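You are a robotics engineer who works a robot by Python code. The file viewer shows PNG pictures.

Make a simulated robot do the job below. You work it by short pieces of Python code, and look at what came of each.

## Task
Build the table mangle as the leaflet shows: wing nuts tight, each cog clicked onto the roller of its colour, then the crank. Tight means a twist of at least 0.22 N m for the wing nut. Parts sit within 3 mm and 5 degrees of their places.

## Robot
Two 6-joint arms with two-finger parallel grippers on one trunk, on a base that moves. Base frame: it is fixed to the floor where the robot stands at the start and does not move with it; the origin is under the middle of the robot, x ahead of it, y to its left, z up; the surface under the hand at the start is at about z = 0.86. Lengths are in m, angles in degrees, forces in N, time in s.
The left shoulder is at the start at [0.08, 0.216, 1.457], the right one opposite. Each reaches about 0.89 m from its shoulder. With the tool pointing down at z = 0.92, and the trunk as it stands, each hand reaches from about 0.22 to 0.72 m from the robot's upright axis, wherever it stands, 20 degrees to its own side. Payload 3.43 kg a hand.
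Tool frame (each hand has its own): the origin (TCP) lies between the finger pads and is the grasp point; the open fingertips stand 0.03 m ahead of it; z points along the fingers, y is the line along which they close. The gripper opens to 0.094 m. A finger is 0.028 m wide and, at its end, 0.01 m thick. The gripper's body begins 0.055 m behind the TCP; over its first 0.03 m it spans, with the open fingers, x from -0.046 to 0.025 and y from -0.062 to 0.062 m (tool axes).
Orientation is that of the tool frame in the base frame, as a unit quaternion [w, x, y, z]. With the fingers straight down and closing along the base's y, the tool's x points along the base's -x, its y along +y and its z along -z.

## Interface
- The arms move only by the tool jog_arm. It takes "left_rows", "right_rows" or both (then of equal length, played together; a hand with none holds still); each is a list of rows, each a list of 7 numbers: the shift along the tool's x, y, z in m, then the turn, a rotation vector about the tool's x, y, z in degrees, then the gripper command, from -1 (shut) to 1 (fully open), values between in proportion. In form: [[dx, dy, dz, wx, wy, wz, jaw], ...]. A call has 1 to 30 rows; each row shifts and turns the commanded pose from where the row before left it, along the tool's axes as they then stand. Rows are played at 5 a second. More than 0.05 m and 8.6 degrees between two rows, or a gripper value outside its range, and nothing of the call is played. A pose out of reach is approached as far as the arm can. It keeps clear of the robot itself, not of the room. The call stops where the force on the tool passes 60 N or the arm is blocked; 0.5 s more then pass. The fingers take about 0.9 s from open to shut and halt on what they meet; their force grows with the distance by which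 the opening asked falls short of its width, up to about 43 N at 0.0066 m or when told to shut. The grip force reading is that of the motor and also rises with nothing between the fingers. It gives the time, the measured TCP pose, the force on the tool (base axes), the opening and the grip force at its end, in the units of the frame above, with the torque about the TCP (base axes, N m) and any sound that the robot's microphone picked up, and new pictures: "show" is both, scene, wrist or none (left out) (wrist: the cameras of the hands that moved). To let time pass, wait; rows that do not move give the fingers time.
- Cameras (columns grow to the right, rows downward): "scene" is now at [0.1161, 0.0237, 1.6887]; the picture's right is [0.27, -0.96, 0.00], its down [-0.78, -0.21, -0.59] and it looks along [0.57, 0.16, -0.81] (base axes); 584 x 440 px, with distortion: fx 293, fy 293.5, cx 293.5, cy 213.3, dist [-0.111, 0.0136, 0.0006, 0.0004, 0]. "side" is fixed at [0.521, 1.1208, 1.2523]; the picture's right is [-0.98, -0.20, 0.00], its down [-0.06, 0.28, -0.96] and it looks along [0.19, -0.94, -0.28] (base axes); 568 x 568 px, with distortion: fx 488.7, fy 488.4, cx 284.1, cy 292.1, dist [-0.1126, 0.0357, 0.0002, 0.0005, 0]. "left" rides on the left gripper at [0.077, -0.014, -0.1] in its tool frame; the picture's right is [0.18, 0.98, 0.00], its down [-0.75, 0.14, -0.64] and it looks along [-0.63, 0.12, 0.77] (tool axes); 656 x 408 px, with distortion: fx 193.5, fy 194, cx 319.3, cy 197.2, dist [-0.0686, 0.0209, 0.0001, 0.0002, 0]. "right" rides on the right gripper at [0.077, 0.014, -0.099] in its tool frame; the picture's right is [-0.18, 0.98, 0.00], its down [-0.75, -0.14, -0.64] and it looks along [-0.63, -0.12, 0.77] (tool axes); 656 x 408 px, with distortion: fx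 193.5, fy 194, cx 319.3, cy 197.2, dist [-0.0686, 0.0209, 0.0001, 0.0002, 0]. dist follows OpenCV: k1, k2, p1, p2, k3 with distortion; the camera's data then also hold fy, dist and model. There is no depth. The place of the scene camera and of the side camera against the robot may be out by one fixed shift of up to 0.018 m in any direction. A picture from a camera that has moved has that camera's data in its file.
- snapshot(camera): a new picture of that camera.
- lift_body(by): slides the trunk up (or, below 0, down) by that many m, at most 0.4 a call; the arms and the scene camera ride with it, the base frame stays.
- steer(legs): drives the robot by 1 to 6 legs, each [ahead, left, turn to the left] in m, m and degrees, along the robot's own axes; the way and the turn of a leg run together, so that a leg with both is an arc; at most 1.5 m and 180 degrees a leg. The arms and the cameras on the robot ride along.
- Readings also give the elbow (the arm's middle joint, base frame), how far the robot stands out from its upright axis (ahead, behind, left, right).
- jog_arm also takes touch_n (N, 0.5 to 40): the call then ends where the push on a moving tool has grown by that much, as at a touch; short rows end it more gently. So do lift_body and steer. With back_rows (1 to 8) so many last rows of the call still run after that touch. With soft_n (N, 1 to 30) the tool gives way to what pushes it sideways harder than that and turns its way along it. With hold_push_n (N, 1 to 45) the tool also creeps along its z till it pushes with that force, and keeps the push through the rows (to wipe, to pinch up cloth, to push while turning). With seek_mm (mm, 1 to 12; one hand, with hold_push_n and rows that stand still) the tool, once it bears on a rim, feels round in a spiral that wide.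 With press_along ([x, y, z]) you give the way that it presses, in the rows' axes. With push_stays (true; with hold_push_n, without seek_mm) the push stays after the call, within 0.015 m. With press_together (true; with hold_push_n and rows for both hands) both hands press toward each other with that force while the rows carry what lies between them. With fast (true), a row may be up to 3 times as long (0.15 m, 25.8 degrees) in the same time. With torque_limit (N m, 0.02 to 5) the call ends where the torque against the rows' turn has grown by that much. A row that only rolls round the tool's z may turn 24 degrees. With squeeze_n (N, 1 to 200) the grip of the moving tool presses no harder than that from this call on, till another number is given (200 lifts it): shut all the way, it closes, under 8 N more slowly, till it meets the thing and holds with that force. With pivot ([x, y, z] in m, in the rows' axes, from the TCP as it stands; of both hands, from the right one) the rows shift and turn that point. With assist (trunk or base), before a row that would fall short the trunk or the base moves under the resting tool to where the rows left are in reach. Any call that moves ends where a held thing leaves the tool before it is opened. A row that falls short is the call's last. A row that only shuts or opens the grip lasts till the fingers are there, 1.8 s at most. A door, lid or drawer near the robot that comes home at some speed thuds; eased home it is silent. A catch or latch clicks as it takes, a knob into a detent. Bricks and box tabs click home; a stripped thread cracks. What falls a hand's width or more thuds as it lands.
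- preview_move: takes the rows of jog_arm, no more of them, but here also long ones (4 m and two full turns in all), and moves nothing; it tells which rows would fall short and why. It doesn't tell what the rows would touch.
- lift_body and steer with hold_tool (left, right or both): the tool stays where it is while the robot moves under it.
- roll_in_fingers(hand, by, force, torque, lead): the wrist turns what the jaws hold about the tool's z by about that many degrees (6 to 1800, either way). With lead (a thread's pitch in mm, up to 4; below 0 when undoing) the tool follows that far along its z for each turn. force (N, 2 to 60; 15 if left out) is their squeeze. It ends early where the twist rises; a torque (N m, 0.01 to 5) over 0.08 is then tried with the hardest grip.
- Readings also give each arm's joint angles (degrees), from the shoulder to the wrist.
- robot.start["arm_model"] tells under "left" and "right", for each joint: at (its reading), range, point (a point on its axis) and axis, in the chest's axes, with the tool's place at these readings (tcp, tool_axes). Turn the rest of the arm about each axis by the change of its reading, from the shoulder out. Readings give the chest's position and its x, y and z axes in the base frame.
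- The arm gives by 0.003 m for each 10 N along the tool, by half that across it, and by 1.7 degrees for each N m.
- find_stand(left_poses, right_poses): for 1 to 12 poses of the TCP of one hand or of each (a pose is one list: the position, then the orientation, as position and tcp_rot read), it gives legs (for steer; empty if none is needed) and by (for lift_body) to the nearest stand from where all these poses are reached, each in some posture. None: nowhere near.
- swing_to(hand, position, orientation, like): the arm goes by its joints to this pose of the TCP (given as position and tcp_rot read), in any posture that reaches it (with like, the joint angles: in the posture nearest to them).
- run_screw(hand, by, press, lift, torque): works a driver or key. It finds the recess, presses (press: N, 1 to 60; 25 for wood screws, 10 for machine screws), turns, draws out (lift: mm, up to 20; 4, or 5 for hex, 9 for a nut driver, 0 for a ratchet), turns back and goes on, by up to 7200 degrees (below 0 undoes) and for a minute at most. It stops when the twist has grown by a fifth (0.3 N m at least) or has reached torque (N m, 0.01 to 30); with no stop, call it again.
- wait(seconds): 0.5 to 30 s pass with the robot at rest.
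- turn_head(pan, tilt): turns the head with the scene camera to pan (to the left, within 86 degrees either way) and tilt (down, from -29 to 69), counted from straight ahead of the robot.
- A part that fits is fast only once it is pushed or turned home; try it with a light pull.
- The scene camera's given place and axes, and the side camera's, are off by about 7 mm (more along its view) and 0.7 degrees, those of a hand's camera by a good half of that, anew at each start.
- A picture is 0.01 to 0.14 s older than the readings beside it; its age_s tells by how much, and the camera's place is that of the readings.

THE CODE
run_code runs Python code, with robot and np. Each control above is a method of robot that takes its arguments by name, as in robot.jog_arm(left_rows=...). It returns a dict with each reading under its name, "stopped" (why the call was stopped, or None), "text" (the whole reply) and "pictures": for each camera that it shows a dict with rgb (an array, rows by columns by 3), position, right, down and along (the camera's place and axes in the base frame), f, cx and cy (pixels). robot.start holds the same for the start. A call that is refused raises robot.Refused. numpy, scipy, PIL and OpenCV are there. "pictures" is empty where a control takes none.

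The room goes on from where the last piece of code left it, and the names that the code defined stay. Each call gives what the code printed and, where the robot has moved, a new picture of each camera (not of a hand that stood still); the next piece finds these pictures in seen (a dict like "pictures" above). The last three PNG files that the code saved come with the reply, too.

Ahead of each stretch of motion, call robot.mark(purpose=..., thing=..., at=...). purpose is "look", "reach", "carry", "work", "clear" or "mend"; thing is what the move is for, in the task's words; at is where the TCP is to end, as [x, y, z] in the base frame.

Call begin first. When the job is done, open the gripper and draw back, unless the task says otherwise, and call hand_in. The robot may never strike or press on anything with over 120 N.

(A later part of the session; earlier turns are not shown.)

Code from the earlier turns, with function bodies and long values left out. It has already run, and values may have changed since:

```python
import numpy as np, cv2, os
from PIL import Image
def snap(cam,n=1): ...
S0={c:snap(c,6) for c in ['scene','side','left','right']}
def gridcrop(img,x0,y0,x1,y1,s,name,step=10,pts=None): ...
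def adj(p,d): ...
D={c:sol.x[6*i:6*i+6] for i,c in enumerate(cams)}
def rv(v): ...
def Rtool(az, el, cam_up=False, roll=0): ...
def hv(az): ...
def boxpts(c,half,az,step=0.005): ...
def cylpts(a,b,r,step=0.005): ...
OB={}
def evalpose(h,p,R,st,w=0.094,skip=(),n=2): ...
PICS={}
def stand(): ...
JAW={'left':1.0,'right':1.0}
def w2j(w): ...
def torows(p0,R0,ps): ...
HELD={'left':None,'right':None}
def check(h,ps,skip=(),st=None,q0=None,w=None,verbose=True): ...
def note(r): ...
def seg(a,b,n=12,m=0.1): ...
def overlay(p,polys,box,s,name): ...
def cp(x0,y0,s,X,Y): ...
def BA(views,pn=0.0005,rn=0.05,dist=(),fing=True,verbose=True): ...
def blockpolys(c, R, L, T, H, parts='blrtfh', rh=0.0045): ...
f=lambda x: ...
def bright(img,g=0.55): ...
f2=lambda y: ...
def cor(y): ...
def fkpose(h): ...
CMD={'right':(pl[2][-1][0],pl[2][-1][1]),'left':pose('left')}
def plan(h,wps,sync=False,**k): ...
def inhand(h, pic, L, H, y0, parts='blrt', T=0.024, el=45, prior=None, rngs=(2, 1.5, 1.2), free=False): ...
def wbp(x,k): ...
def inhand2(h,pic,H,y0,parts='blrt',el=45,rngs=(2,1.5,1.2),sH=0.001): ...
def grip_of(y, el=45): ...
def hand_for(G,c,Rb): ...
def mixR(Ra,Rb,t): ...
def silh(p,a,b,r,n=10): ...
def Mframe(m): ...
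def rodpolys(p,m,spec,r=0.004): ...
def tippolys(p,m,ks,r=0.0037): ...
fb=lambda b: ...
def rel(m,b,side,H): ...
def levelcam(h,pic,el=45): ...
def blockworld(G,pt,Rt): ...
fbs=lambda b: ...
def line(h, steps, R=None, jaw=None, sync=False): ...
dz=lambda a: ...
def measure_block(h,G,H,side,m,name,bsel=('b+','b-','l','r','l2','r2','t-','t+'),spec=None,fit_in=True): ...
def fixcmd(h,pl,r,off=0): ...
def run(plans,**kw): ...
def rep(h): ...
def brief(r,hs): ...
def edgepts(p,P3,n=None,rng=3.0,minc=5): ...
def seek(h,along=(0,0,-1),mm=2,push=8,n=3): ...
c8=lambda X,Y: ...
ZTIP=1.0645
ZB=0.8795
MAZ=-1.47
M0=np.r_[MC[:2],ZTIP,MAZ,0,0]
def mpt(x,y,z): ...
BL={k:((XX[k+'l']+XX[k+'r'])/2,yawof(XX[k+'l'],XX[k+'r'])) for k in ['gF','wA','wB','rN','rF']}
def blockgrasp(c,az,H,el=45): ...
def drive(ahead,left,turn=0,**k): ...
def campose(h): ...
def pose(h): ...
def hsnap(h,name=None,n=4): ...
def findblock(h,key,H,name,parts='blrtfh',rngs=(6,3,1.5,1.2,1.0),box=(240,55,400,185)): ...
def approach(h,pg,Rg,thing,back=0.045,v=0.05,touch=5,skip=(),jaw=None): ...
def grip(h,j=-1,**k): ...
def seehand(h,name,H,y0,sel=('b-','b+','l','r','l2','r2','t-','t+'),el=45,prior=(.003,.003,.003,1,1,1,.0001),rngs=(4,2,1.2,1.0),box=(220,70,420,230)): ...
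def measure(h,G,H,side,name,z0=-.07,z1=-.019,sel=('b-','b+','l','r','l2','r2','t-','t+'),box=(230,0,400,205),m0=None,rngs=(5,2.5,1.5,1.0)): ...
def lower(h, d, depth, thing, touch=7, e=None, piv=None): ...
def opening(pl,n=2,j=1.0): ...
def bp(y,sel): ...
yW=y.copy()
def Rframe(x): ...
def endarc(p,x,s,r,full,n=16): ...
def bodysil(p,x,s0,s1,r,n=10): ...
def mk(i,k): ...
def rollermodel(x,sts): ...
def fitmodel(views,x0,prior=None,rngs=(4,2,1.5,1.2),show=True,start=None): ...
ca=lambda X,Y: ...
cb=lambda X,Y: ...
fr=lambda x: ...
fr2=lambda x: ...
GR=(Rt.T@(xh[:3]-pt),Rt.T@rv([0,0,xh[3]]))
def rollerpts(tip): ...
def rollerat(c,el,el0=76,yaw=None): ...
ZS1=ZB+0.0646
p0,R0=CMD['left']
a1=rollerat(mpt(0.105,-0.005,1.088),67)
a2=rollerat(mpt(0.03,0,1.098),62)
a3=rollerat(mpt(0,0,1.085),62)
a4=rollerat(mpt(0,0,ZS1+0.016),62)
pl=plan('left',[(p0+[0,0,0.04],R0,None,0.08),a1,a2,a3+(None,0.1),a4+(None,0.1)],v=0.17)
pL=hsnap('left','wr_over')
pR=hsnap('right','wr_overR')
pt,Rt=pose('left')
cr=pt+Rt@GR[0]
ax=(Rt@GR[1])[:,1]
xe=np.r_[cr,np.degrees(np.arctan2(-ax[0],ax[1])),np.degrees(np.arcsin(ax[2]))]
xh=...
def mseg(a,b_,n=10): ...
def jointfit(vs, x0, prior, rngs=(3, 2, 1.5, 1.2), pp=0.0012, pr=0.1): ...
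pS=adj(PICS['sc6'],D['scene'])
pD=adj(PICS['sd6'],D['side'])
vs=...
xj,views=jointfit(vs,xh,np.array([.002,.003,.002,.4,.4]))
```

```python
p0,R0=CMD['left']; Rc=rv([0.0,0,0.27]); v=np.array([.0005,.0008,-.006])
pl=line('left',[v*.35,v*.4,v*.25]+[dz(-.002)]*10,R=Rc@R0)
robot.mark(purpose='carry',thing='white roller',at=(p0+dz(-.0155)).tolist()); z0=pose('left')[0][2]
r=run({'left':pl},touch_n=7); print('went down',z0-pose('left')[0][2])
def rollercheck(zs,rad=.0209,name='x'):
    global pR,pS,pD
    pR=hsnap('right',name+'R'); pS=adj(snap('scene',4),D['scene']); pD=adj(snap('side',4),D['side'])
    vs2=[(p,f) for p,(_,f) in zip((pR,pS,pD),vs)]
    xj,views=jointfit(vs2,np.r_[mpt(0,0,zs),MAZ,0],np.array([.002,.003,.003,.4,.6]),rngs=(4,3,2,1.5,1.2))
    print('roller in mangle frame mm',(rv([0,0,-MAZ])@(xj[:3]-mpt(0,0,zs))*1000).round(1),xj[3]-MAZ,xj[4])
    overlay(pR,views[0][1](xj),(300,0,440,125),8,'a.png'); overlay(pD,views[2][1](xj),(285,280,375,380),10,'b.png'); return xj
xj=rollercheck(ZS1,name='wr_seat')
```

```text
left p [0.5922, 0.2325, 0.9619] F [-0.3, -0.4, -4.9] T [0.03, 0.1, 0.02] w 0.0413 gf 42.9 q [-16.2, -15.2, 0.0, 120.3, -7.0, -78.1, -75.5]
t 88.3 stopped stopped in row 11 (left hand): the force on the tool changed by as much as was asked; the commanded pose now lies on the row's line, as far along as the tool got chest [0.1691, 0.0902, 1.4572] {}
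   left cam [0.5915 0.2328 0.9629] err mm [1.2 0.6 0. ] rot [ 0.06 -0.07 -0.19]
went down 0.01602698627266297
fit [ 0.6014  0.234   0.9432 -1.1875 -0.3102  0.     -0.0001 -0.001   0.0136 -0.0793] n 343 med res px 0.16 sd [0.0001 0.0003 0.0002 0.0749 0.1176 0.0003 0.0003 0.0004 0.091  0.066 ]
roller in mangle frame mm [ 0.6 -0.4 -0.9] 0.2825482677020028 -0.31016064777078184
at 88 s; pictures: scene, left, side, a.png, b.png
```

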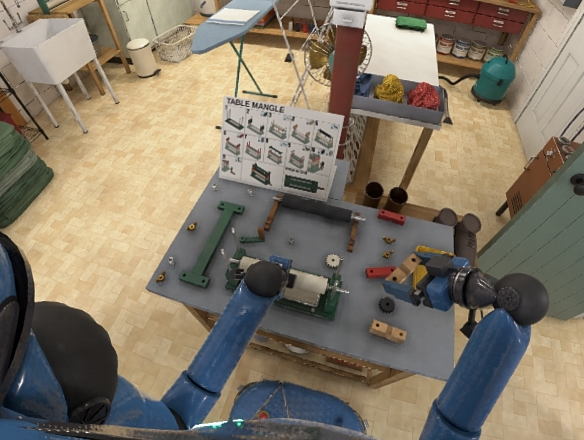

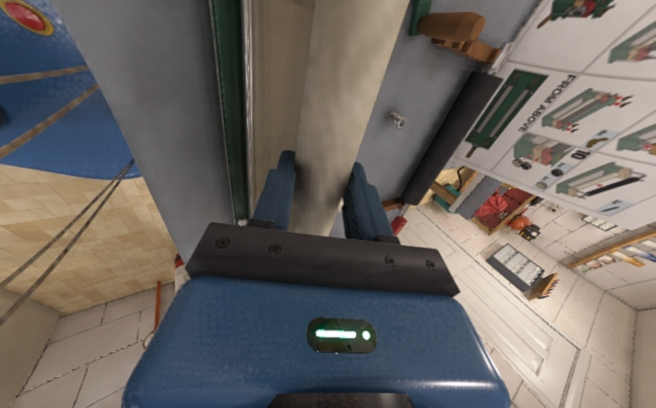

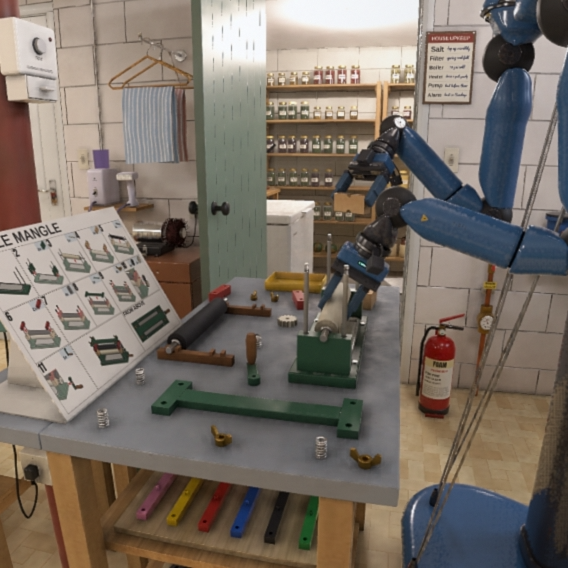

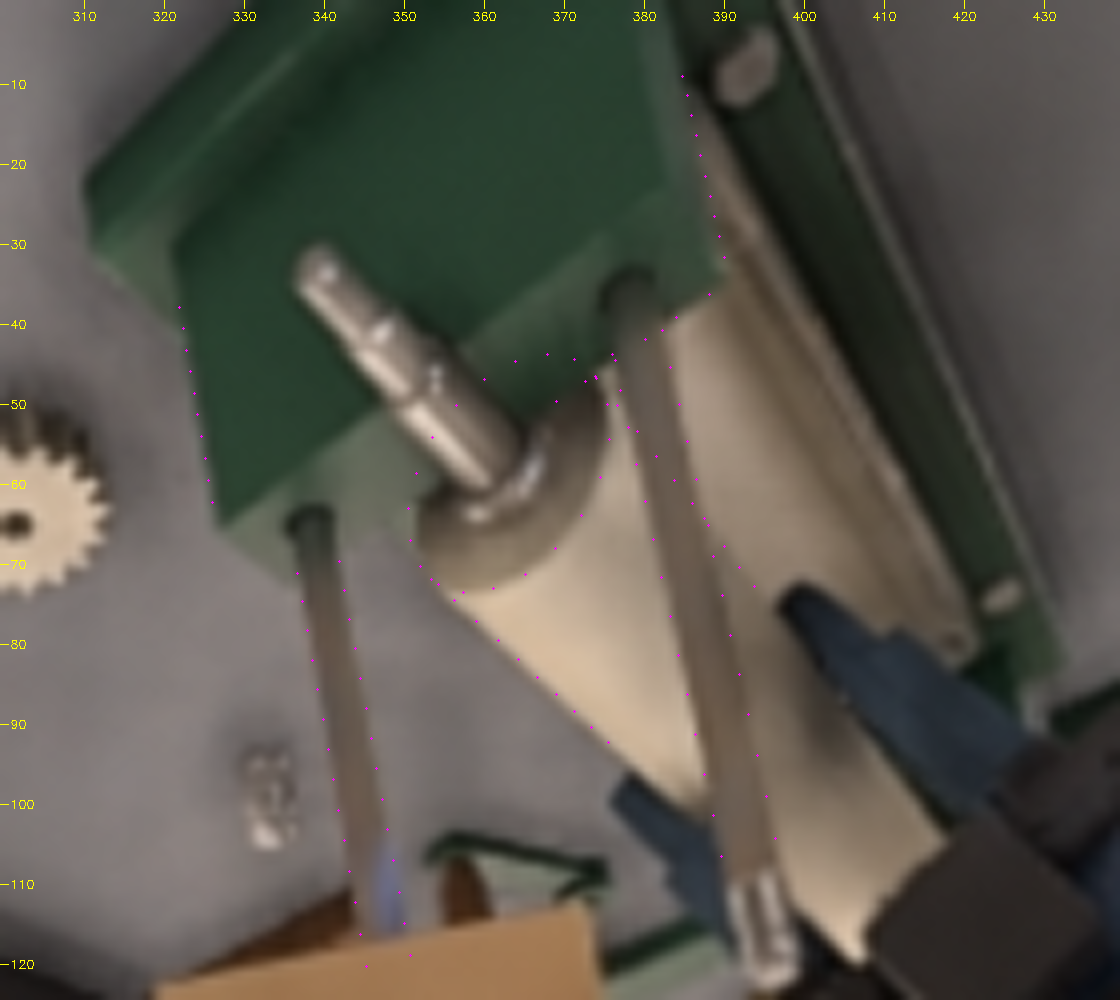

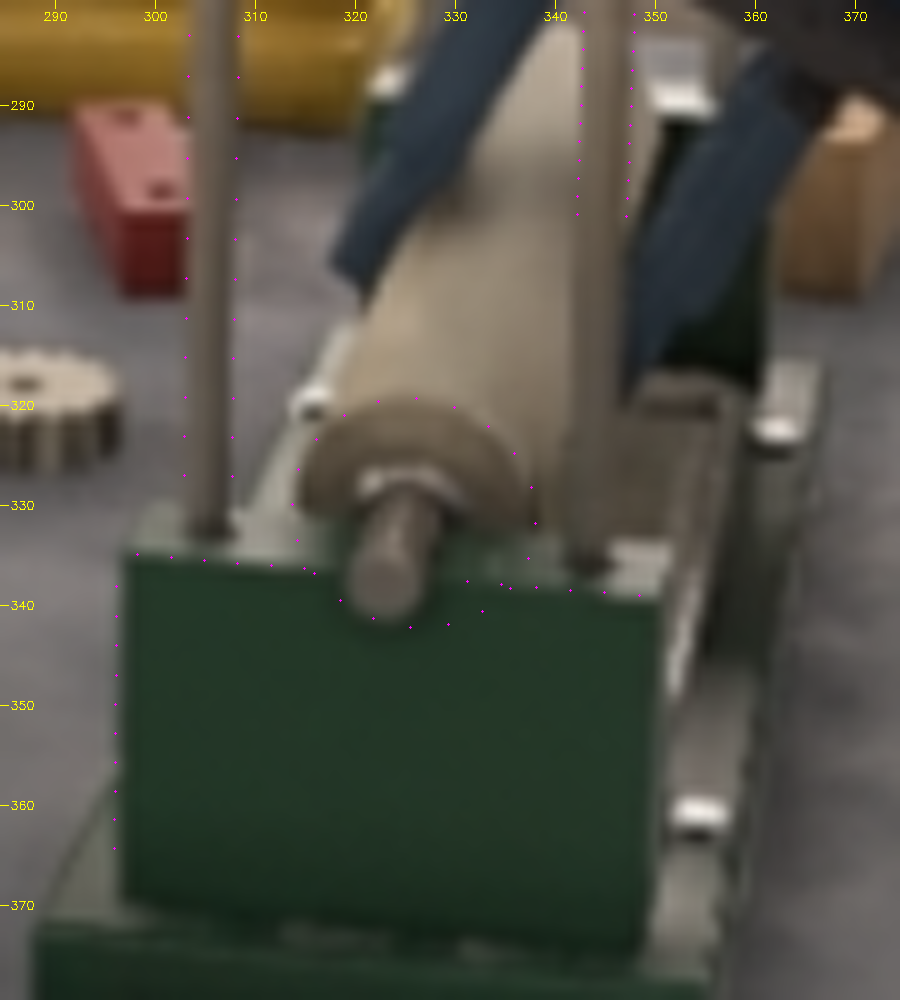

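```python
HELD['left']=None; OB['WROLL']=rollerpts(-.182)@rv([0,0,MAZ]).T+mpt(0,0,ZS1)
p0,R0=CMD['left']; JAW['left']=w2j(.056); PARK=(np.array([0.72,0.53,1.10]),Rtool(0,70,roll=90))
pl=opening(plan('left',[(p0-0.045*R0[:,2],R0,None,0.1),([0.65,0.245,1.10],mixR(R0,PARK[1],.4)),([0.71,0.36,1.12],PARK[1]),PARK],v=0.2),2,JAW['left']); check('left',pl[2],skip=('WROLL',)); check('left',pl[2][5:])
robot.mark(purpose='clear',thing='white roller',at=PARK[0].tolist())
r=run({'left':pl})
y=seehand('right','wA_wait2',.042,yW,prior=(.003,.003,.003,.5,.3,.5,.0002),rngs=(2,1.2,1)); HW=y[6]; G=grip_of(y)
p3,R3=hand_for(G,mpt(0,-.14,ZTIP+0.008+HW),rv([0,0,90+MAZ])); p0,R0=CMD['right']
pl=plan('right',[(p3+[0,-0.025,0.014],R3),(p3,R3,None,0.06)]); check('right',pl[2],w=0.09); print(p3)
```

```text
left rows 18 ikerr 0.0000 margin 2 maxdq 7 q [29, 24, 0, 102, 10, -107, -115] [(34, 'f-', 'base', 0), (37, 'f-', 'rodFL', 11), (49, 'cam', 'rodNL', 0), (57, 'f-', 'table', 0), (87, 'box', 'rodNR', 0)]
left rows 13 ikerr 0.0000 margin 2 maxdq 10 q [29, 24, 0, 102, 10, -107, -115] [(19, 'f-', 'WROLL', 0), (37, 'f-', 'rodFL', 6), (61, 'cam', 'rodNL', 0), (84, 'f-', 'base', 0), (89, 'box', 'rodNR', 0)]
left p [0.7219, 0.5303, 1.0995] F [-0.5, 0.3, 0.0] T [0.01, 0.03, -0.03] w 0.056 gf 0.1 q [29.0, 23.7, 0.0, 101.4, 10.3, -107.2, -114.7]
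t 92.8 stopped None chest [0.1689, 0.0902, 1.4572] {}
   left cam [0.7215 0.5301 1.0997] err mm [ 1.5  0.1 -0.3] rot [-0.16 -0.09 -0.23]
fit [ 0.019   0.0001 -0.0052 -0.3152  0.0456  1.7973  0.042 ] n 86 med res px 0.12 sd [0.0002 0.0001 0.0001 0.284  0.1032 0.3507 0.0001]
right rows 10 ikerr 0.0000 margin 4 maxdq 4 q [-8, 6, 0, 121, 49, -108, -56] [(11, 'held', 'rodFR', 9), (11, 'held', 'rodNR', 9), (179, 'f+', 'WROLL', 0)]
[0.5968 0.0752 1.1191]
at 93 s; pictures: scene, left, side, a.png
```

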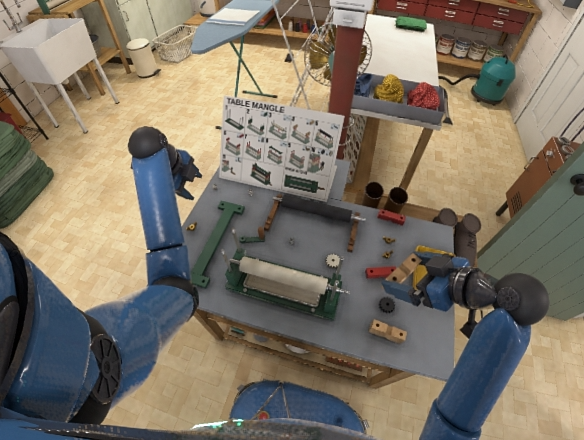

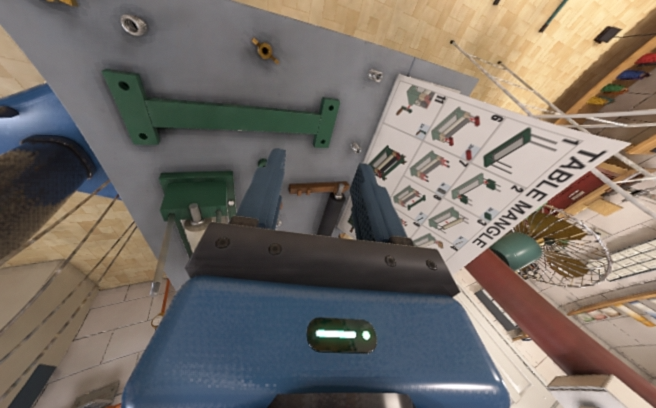

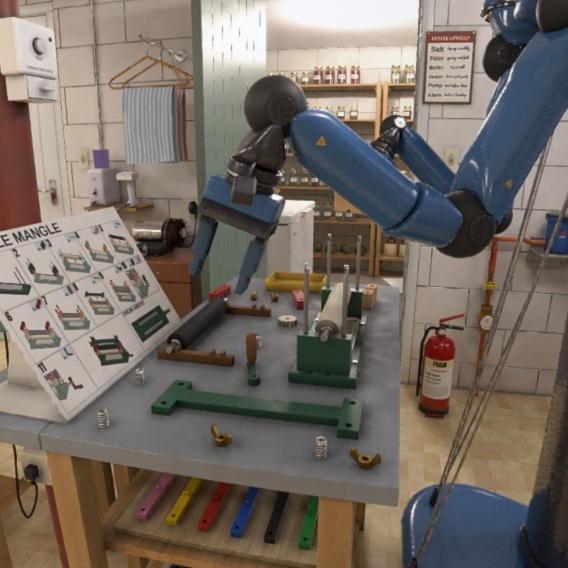

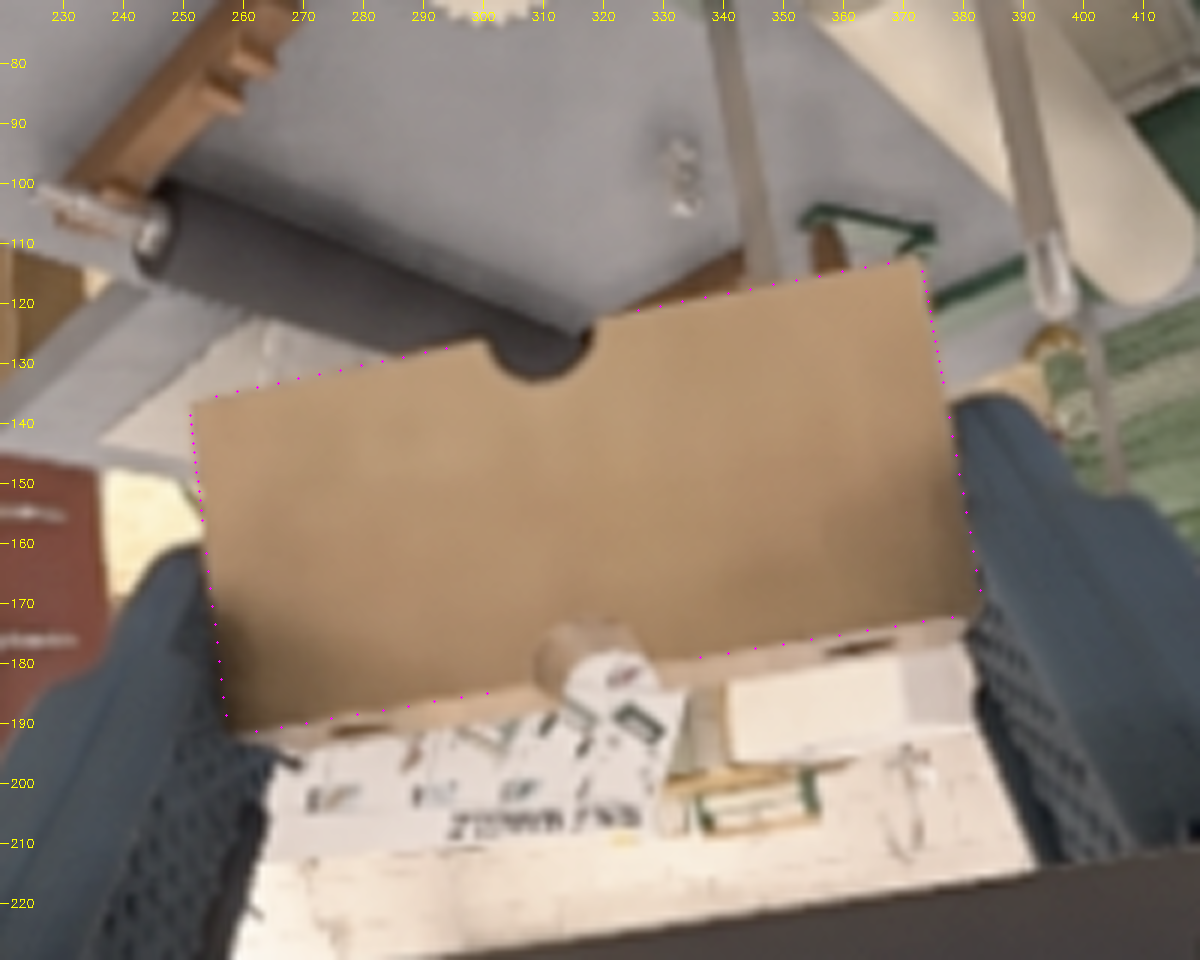

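```python
SEL=('b-','b+','l','r','t-','t+')
y=seehand('right','wA_wait2',.042,[.018,0,-.0048,0,0,-0.3],sel=SEL,prior=(.003,.003,.003,.4,.3,.15,.0003),rngs=(2,1.2,1)); HW=y[6]; G=grip_of(y)
HELD['right']=boxpts([0,0,-HW/2],[.012,.045,HW/2],0)@G[1].T+G[0]
p3,R3=hand_for(G,mpt(0,-.14,ZTIP+0.008+HW),rv([0,0,90+MAZ]))
pl=plan('right',[(p3+[0,-0.025,0.012],R3),(p3,R3,None,0.06)],sync=True); check('right',pl[2],w=0.09)
robot.mark(purpose='carry',thing='wooden bearing block',at=p3.tolist())
r=run({'right':pl})
m2,d,e,d2,e2=measure('right',G,HW,-1,'wA_over',sel=SEL)
```

```text
fit [ 0.0176 -0.0001 -0.0046 -0.116   0.149  -0.2841  0.0423] n 67 med res px 0.13 sd [0.0002 0.0001 0.0001 0.2817 0.113  0.149  0.0001]
right rows 10 ikerr 0.0000 margin 3 maxdq 4 q [-10, 6, 0, 122, 47, -109, -56] [(8, 'held', 'rodFR', 9), (8, 'held', 'rodNR', 9), (180, 'f+', 'WROLL', 0)]
right p [0.5981, 0.0767, 1.1189] F [-0.2, -0.2, -1.0] T [0.02, 0.01, 0.05] w 0.0888 gf 42.9 q [-9.3, 5.9, 0.0, 121.7, 46.8, -109.0, -55.7]
t 95.1 stopped None chest [0.169, 0.0902, 1.4572] {}
   right cam [0.5977 0.0762 1.119 ] err mm [ 1.  -0.7 -0.4] rot [-0.01 -0.11 -0.21]
fit [ 0.6011  0.2347  1.0645 -1.4686 -0.0028  0.0042] n 53 med res px 0.21 sd [0.0001 0.0002 0.0003 0.0499 0.0793 0.0707]
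stored grip: block bottom - rod tips (mangle frame) mm [ 0.88 -0.96  7.59] rot [-0.01 -0.11 -0.21]
refit: block bottom - rod tips (mangle frame) mm [ 0.99 -0.69  7.34] rot [-0.22 -0.08 -0.14]
at 95 s; pictures: scene, right, side, a.png
```

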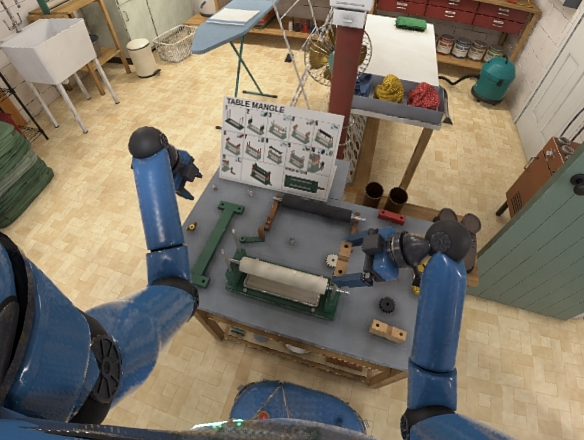

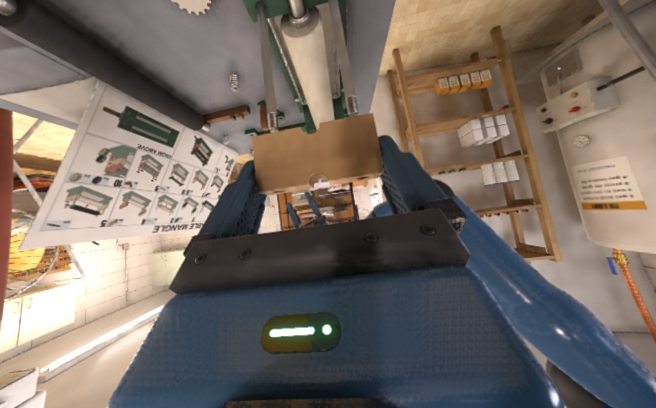

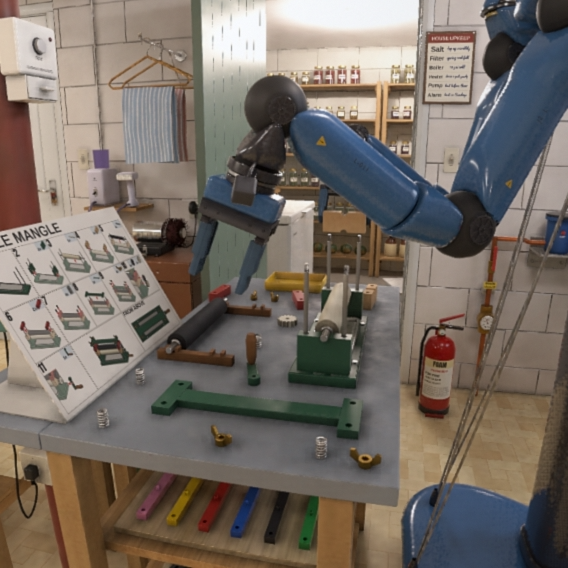

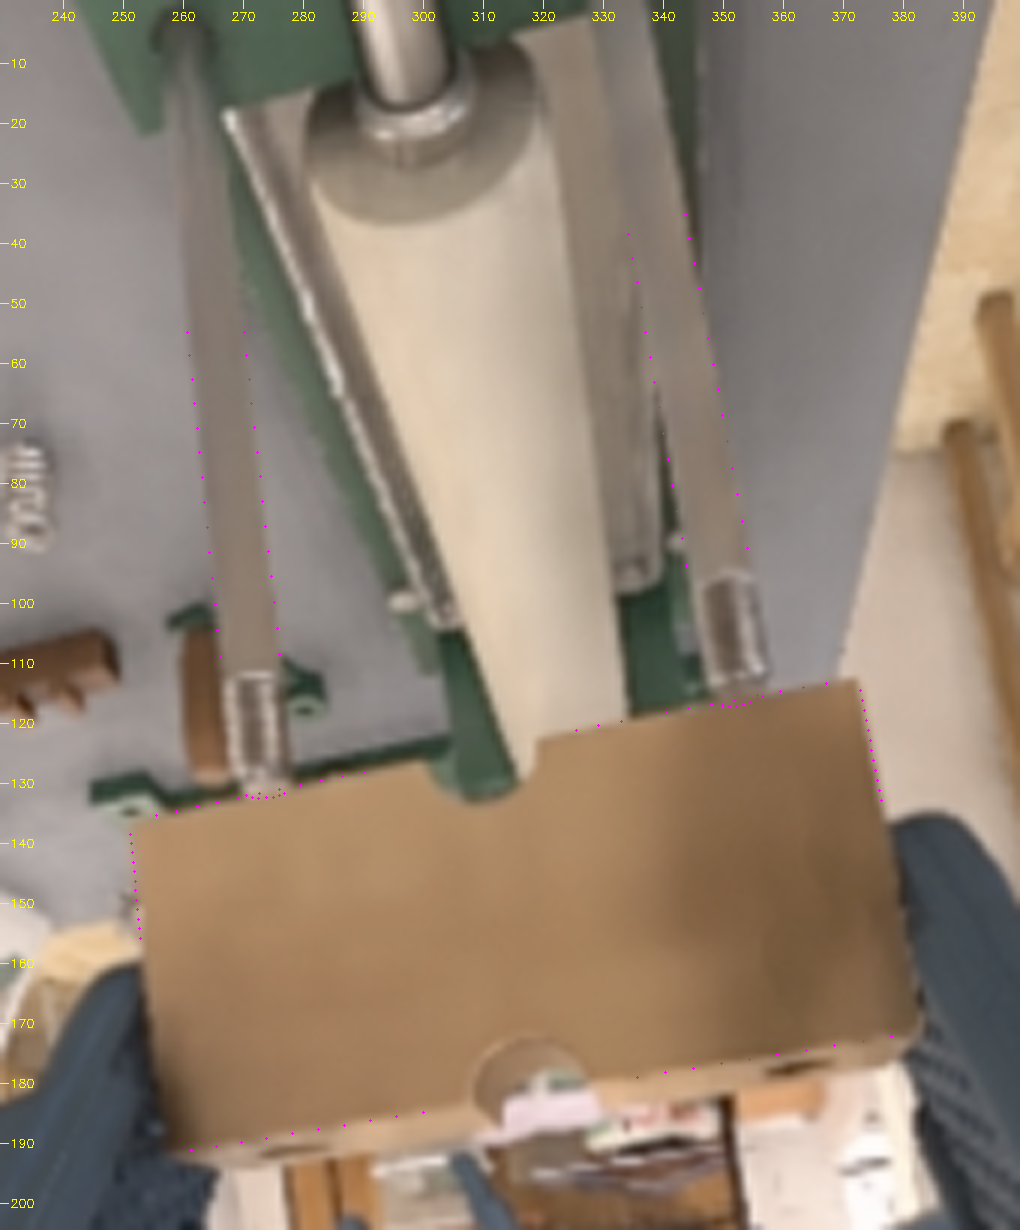

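```python
r=lower('right',np.array([.0009,-.0006,.0074]),0.1204,'wooden bearing block',touch=6)
```

```text
right p [0.5968, 0.0768, 0.991] F [0.5, 0.0, 1.4] T [0.04, 0.04, 0.02] w 0.0887 gf 43.3 q [-9.5, -0.8, 0.0, 105.2, 43.8, -92.5, -72.3]
t 102.7 stopped stopped in row 23 (right hand): the force on the tool changed by as much as was asked; the commanded pose now lies on the row's line, as far along as the tool got chest [0.1689, 0.0902, 1.4572] {}
   right cam [0.597  0.0774 0.9915] err mm [ 1.2 -0.1  0. ] rot [ 0.1  -0.04 -0.1 ]
below tips mm 120.1 of 120.39999999999999
at 103 s; pictures: scene, right, side
```

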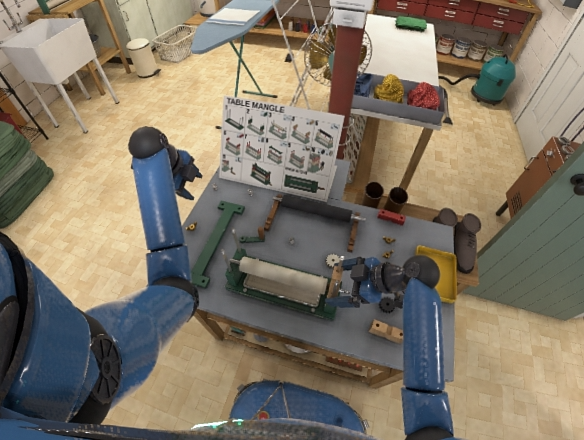

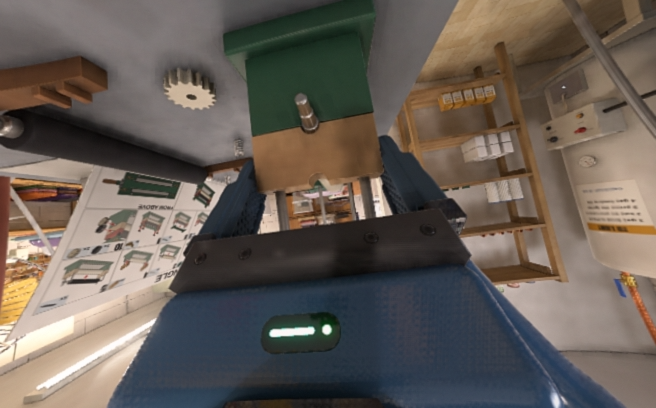

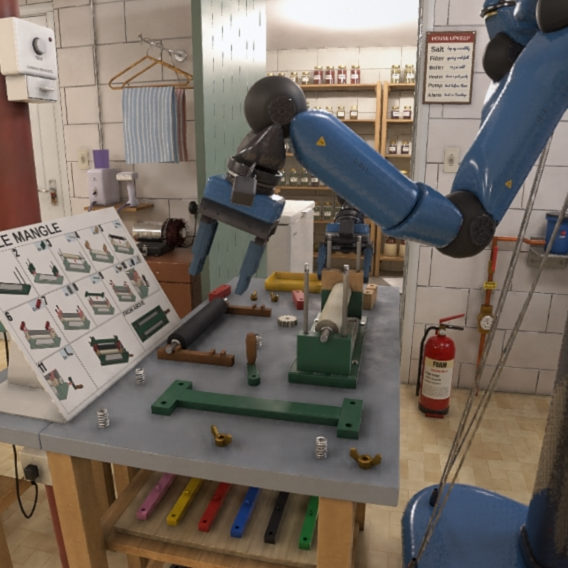

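```python
hsnap('right','wA_seat'); HELD['right']=None; HW=.042
OB['W_R']=boxpts(mpt(0,-.14,ZS1+.021),[.045,.012,.021],MAZ)
pg,Rg=blockgrasp(*BL['wB'],HW); pre=pg-0.05*Rg[:,2]; p0,R0=CMD['right']
JAW['right']=1.0
pl=opening(plan('right',[(p0-0.04*hv(88.5)+dz(.008),R0,None,0.08),([0.53,-0.03,0.985],mixR(R0,Rg,.6)),(pre,Rg)])); check('right',pl[2],skip=('W_R',)); check('right',pl[2][6:]); print(pre, evalpose('right',pg,Rg,stand(),skip=('wB',),n=3))
print(robot.preview_move(right_rows=torows(*pl))['text'])
```

```text
right rows 21 ikerr 0.0000 margin 19 maxdq 19 q [-41, -37, 0, 123, -38, -59, 61] [(10, 'f-', 'rodFR', 0), (12, 'f+', 'rodNR', 0), (16, 'f+', 'G_R', 0), (27, 'f-', 'wB', 17), (43, 'f-', 'WROLL', 6)]
right rows 15 ikerr 0.0000 margin 19 maxdq 19 q [-41, -37, 0, 123, -38, -59, 61] [(17, 'f+', 'W_R', 0), (27, 'f-', 'wB', 11), (30, 'f+', 'rodNR', 0), (36, 'f-', 'rodFR', 0), (41, 'f+', 'G_R', 0)]
[ 0.4879 -0.063   0.9424] ([-31, -32, 0, 114, -35, -50, 54], 33, [(15, 'f+', 'table'), (15, 'f-', 'table'), (35, 'f+b', 'table')])
every row is in reach
at 103 s; pictures: scene, side
```

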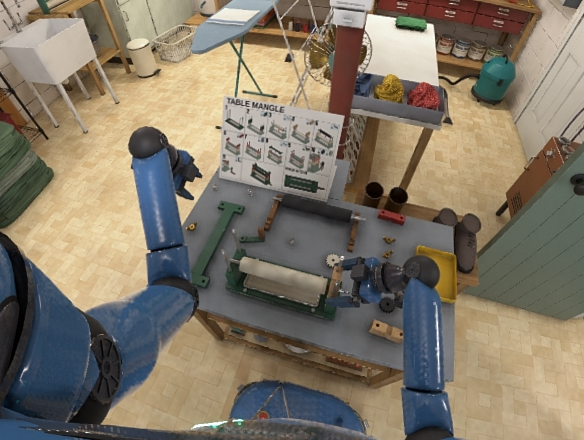

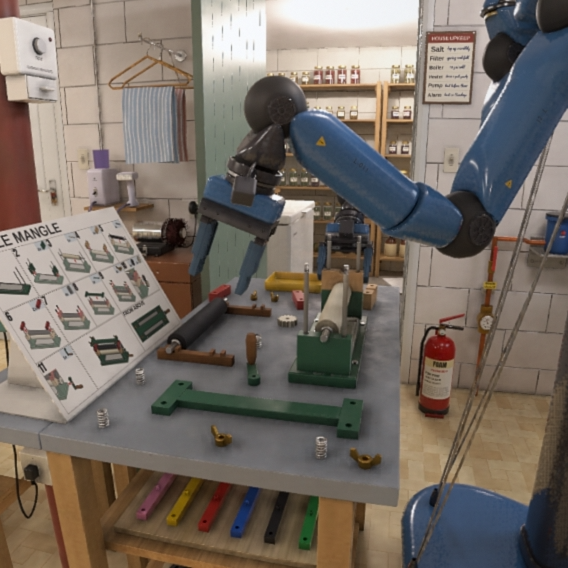

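```python
pl=opening(plan('right',[(p0-0.04*hv(88.5)+dz(.008),R0,None,0.08),([0.535,-0.03,0.985],mixR(R0,Rg,.62)),(pre,Rg,None,0.06)])); check('right',pl[2][6:])
robot.mark(purpose='reach',thing='second wooden bearing block',at=pre.tolist())
r=run({'right':pl})
xw=findblock('right','wB',HW,'wB_pre',box=(240,75,400,185))
```

```text
right rows 16 ikerr 0.0000 margin 19 maxdq 16 q [-41, -37, 0, 123, -38, -59, 61] [(16, 'f+', 'W_R', 0), (26, 'f-', 'wB', 12), (29, 'f+', 'rodNR', 0), (36, 'f-', 'rodFR', 0), (41, 'f+', 'G_R', 0)]
right p [0.49, -0.0637, 0.9428] F [-1.3, -0.4, 0.4] T [0.0, 0.03, 0.0] w 0.0938 gf 0.0 q [-40.5, -36.9, 0.0, 123.2, -38.4, -59.1, 61.0]
t 108.0 stopped None chest [0.1686, 0.0902, 1.4572] {}
   right cam [ 0.4894 -0.0627  0.9428] err mm [1.4 0.4 0.4] rot [ 0.14 -0.25 -0.2 ]
fit [ 0.5419 -0.0722  0.9012 -8.3454 -0.0244 -0.1189  0.0416] n 95 med res px 0.10 sd [0.0002 0.0001 0.0001 0.4062 0.1563 0.174  0.0001]
moved from estimate mm [ 1.6 -1.8 -0.8] -0.34
at 108 s; pictures: scene, right, side, a.png
```

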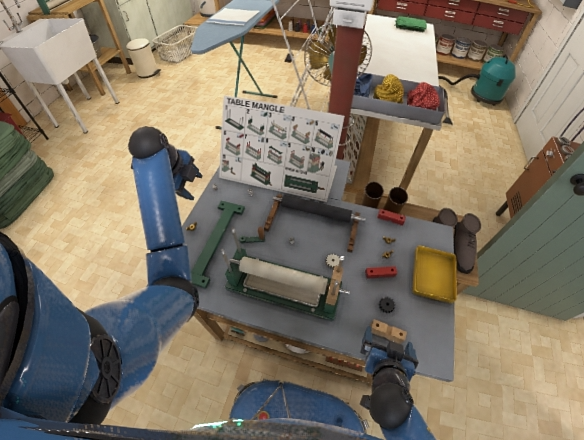

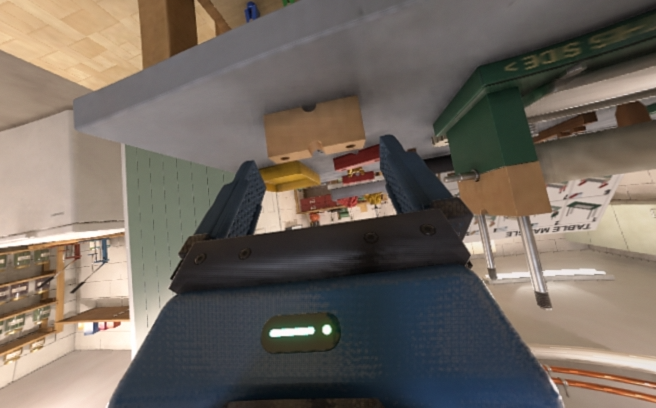

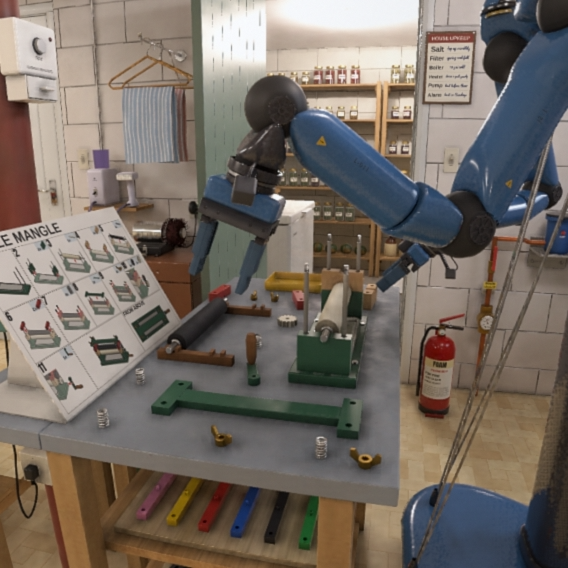

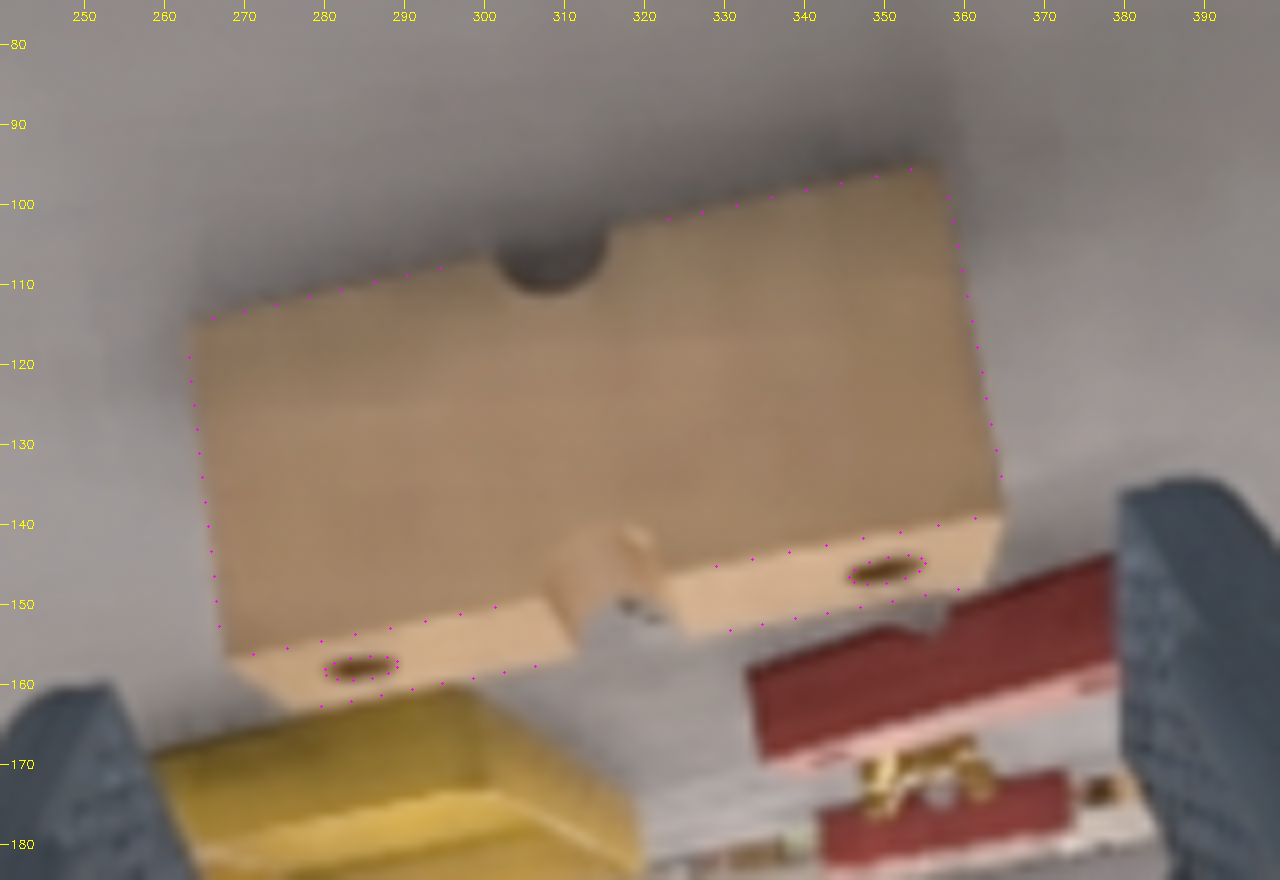

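```python
Image.fromarray(cv2.resize(bright(PICS['wB_pre']['rgb'],.7)[0:110,440:656][::-1,::-1],None,fx=5,fy=5,interpolation=cv2.INTER_CUBIC)).save('b.png')
Image.fromarray(cv2.resize(bright(S0['left']['rgb'],.7)[95:170,20:310][::-1,::-1],None,fx=5,fy=8,interpolation=cv2.INTER_CUBIC)).save('c.png')
def pickblock(x,az,H,thing,key,name,sel=SEL):
    global G,y
    pg,Rg=blockgrasp(x[:3],az,H)
    r=approach('right',pg,Rg,thing,back=0.043,skip=(key,))
    if r['stopped']: return False
    up=pg[2]-x[2]
    y=seehand('right',name+'_in',H,[0.0175,0,-up,0,0,0],sel=sel,prior=(.003,.003,.003,.4,.3,.2,.0002))
    if abs(y[1])>0.0025 or y[0]<0.014: print('check the grip place'); return False
    r=grip('right')
    y=seehand('right',name+'_held',H,np.r_[y[:3],0,0,-.2],sel=sel,prior=(.003,.003,.003,.4,.3,.2,.0002),rngs=(2.5,1.5,1.0))
    G=grip_of(y); HELD['right']=boxpts([0,0,-H/2],[.012,.045,H/2],0)@G[1].T+G[0]; OB.pop(key); return True
ok=pickblock(xw,-8.25,HW,'second wooden bearing block','wB','wB')
p3,R3=hand_for(G,mpt(0,.14,ZTIP+0.008+HW),rv([0,0,90+MAZ])); p0,R0=CMD['right']
pl=plan('right',[(p0+[0.0,0,0.04],R0,None,0.1),([0.56,-0.025,p3[2]+0.0],mixR(R0,R3,.3)),([0.58,0.10,p3[2]+0.025],mixR(R0,R3,.6)),(p3+[0,-0.02,0.015],R3),(p3,R3,None,0.06)],v=0.19); check('right',pl[2],w=0.09); print(p3)
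```

```text
right rows 8 ikerr 0.0000 margin 24 maxdq 2 q [-30, -31, 0, 114, -35, -50, 53] [(14, 'f+', 'table', 7), (56, 'f+', 'bcog', 7), (77, 'f+b', 'base', 5), (86, 'f+', 'WROLL', 2), (94, 'f+b', 'G_R', 0)]
right p [0.5244, -0.0706, 0.9046] F [0.3, 0.7, -0.2] T [-0.02, -0.03, -0.01] w 0.0938 gf 0.1 q [-29.4, -31.6, 0.0, 114.0, -34.3, -49.8, 52.4]
t 110.6 stopped None chest [0.1689, 0.0902, 1.4572] {}
   right cam [ 0.5244 -0.0705  0.9047] err mm [-0.1 -0.9 -1.5] rot [-0.05  0.27  0.08]
fit [ 0.0179  0.0012 -0.0045  0.3521 -0.1347 -0.0453  0.0417] n 68 med res px 0.12 sd [0.0002 0.0001 0.0001 0.2899 0.1121 0.1963 0.0001]
right p [0.5247, -0.0705, 0.9051] F [0.8, -0.3, 0.1] T [0.0, -0.01, 0.04] w 0.0891 gf 43.0 q [-29.2, -31.6, 0.0, 114.1, -34.1, -49.7, 52.2]
t 111.8 stopped None chest [0.1687, 0.0901, 1.4572] {'left_mean force': [0.3, -0.18, -0.27], 'right_mean force': [-0.01, -0.05, 0.21]}
fit [ 0.0173  0.0001 -0.0037 -0.2759 -0.1579 -0.2156  0.0419] n 68 med res px 0.11 sd [0.0002 0.0001 0.0001 0.2932 0.1104 0.1964 0.0001]
right rows 22 ikerr 0.0000 margin 1 maxdq 12 q [-44, 26, 0, 92, 30, -84, -39] [(8, 'held', 'rodFL', 21), (8, 'held', 'rodNL', 21), (18, 'f+', 'table', 0), (20, 'held', 'rodNR', 9), (30, 'held', 'rodFR', 11)]
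[0.6041 0.3571 1.1182]
at 112 s; pictures: scene, right, side, b.png, c.png, a.png
```

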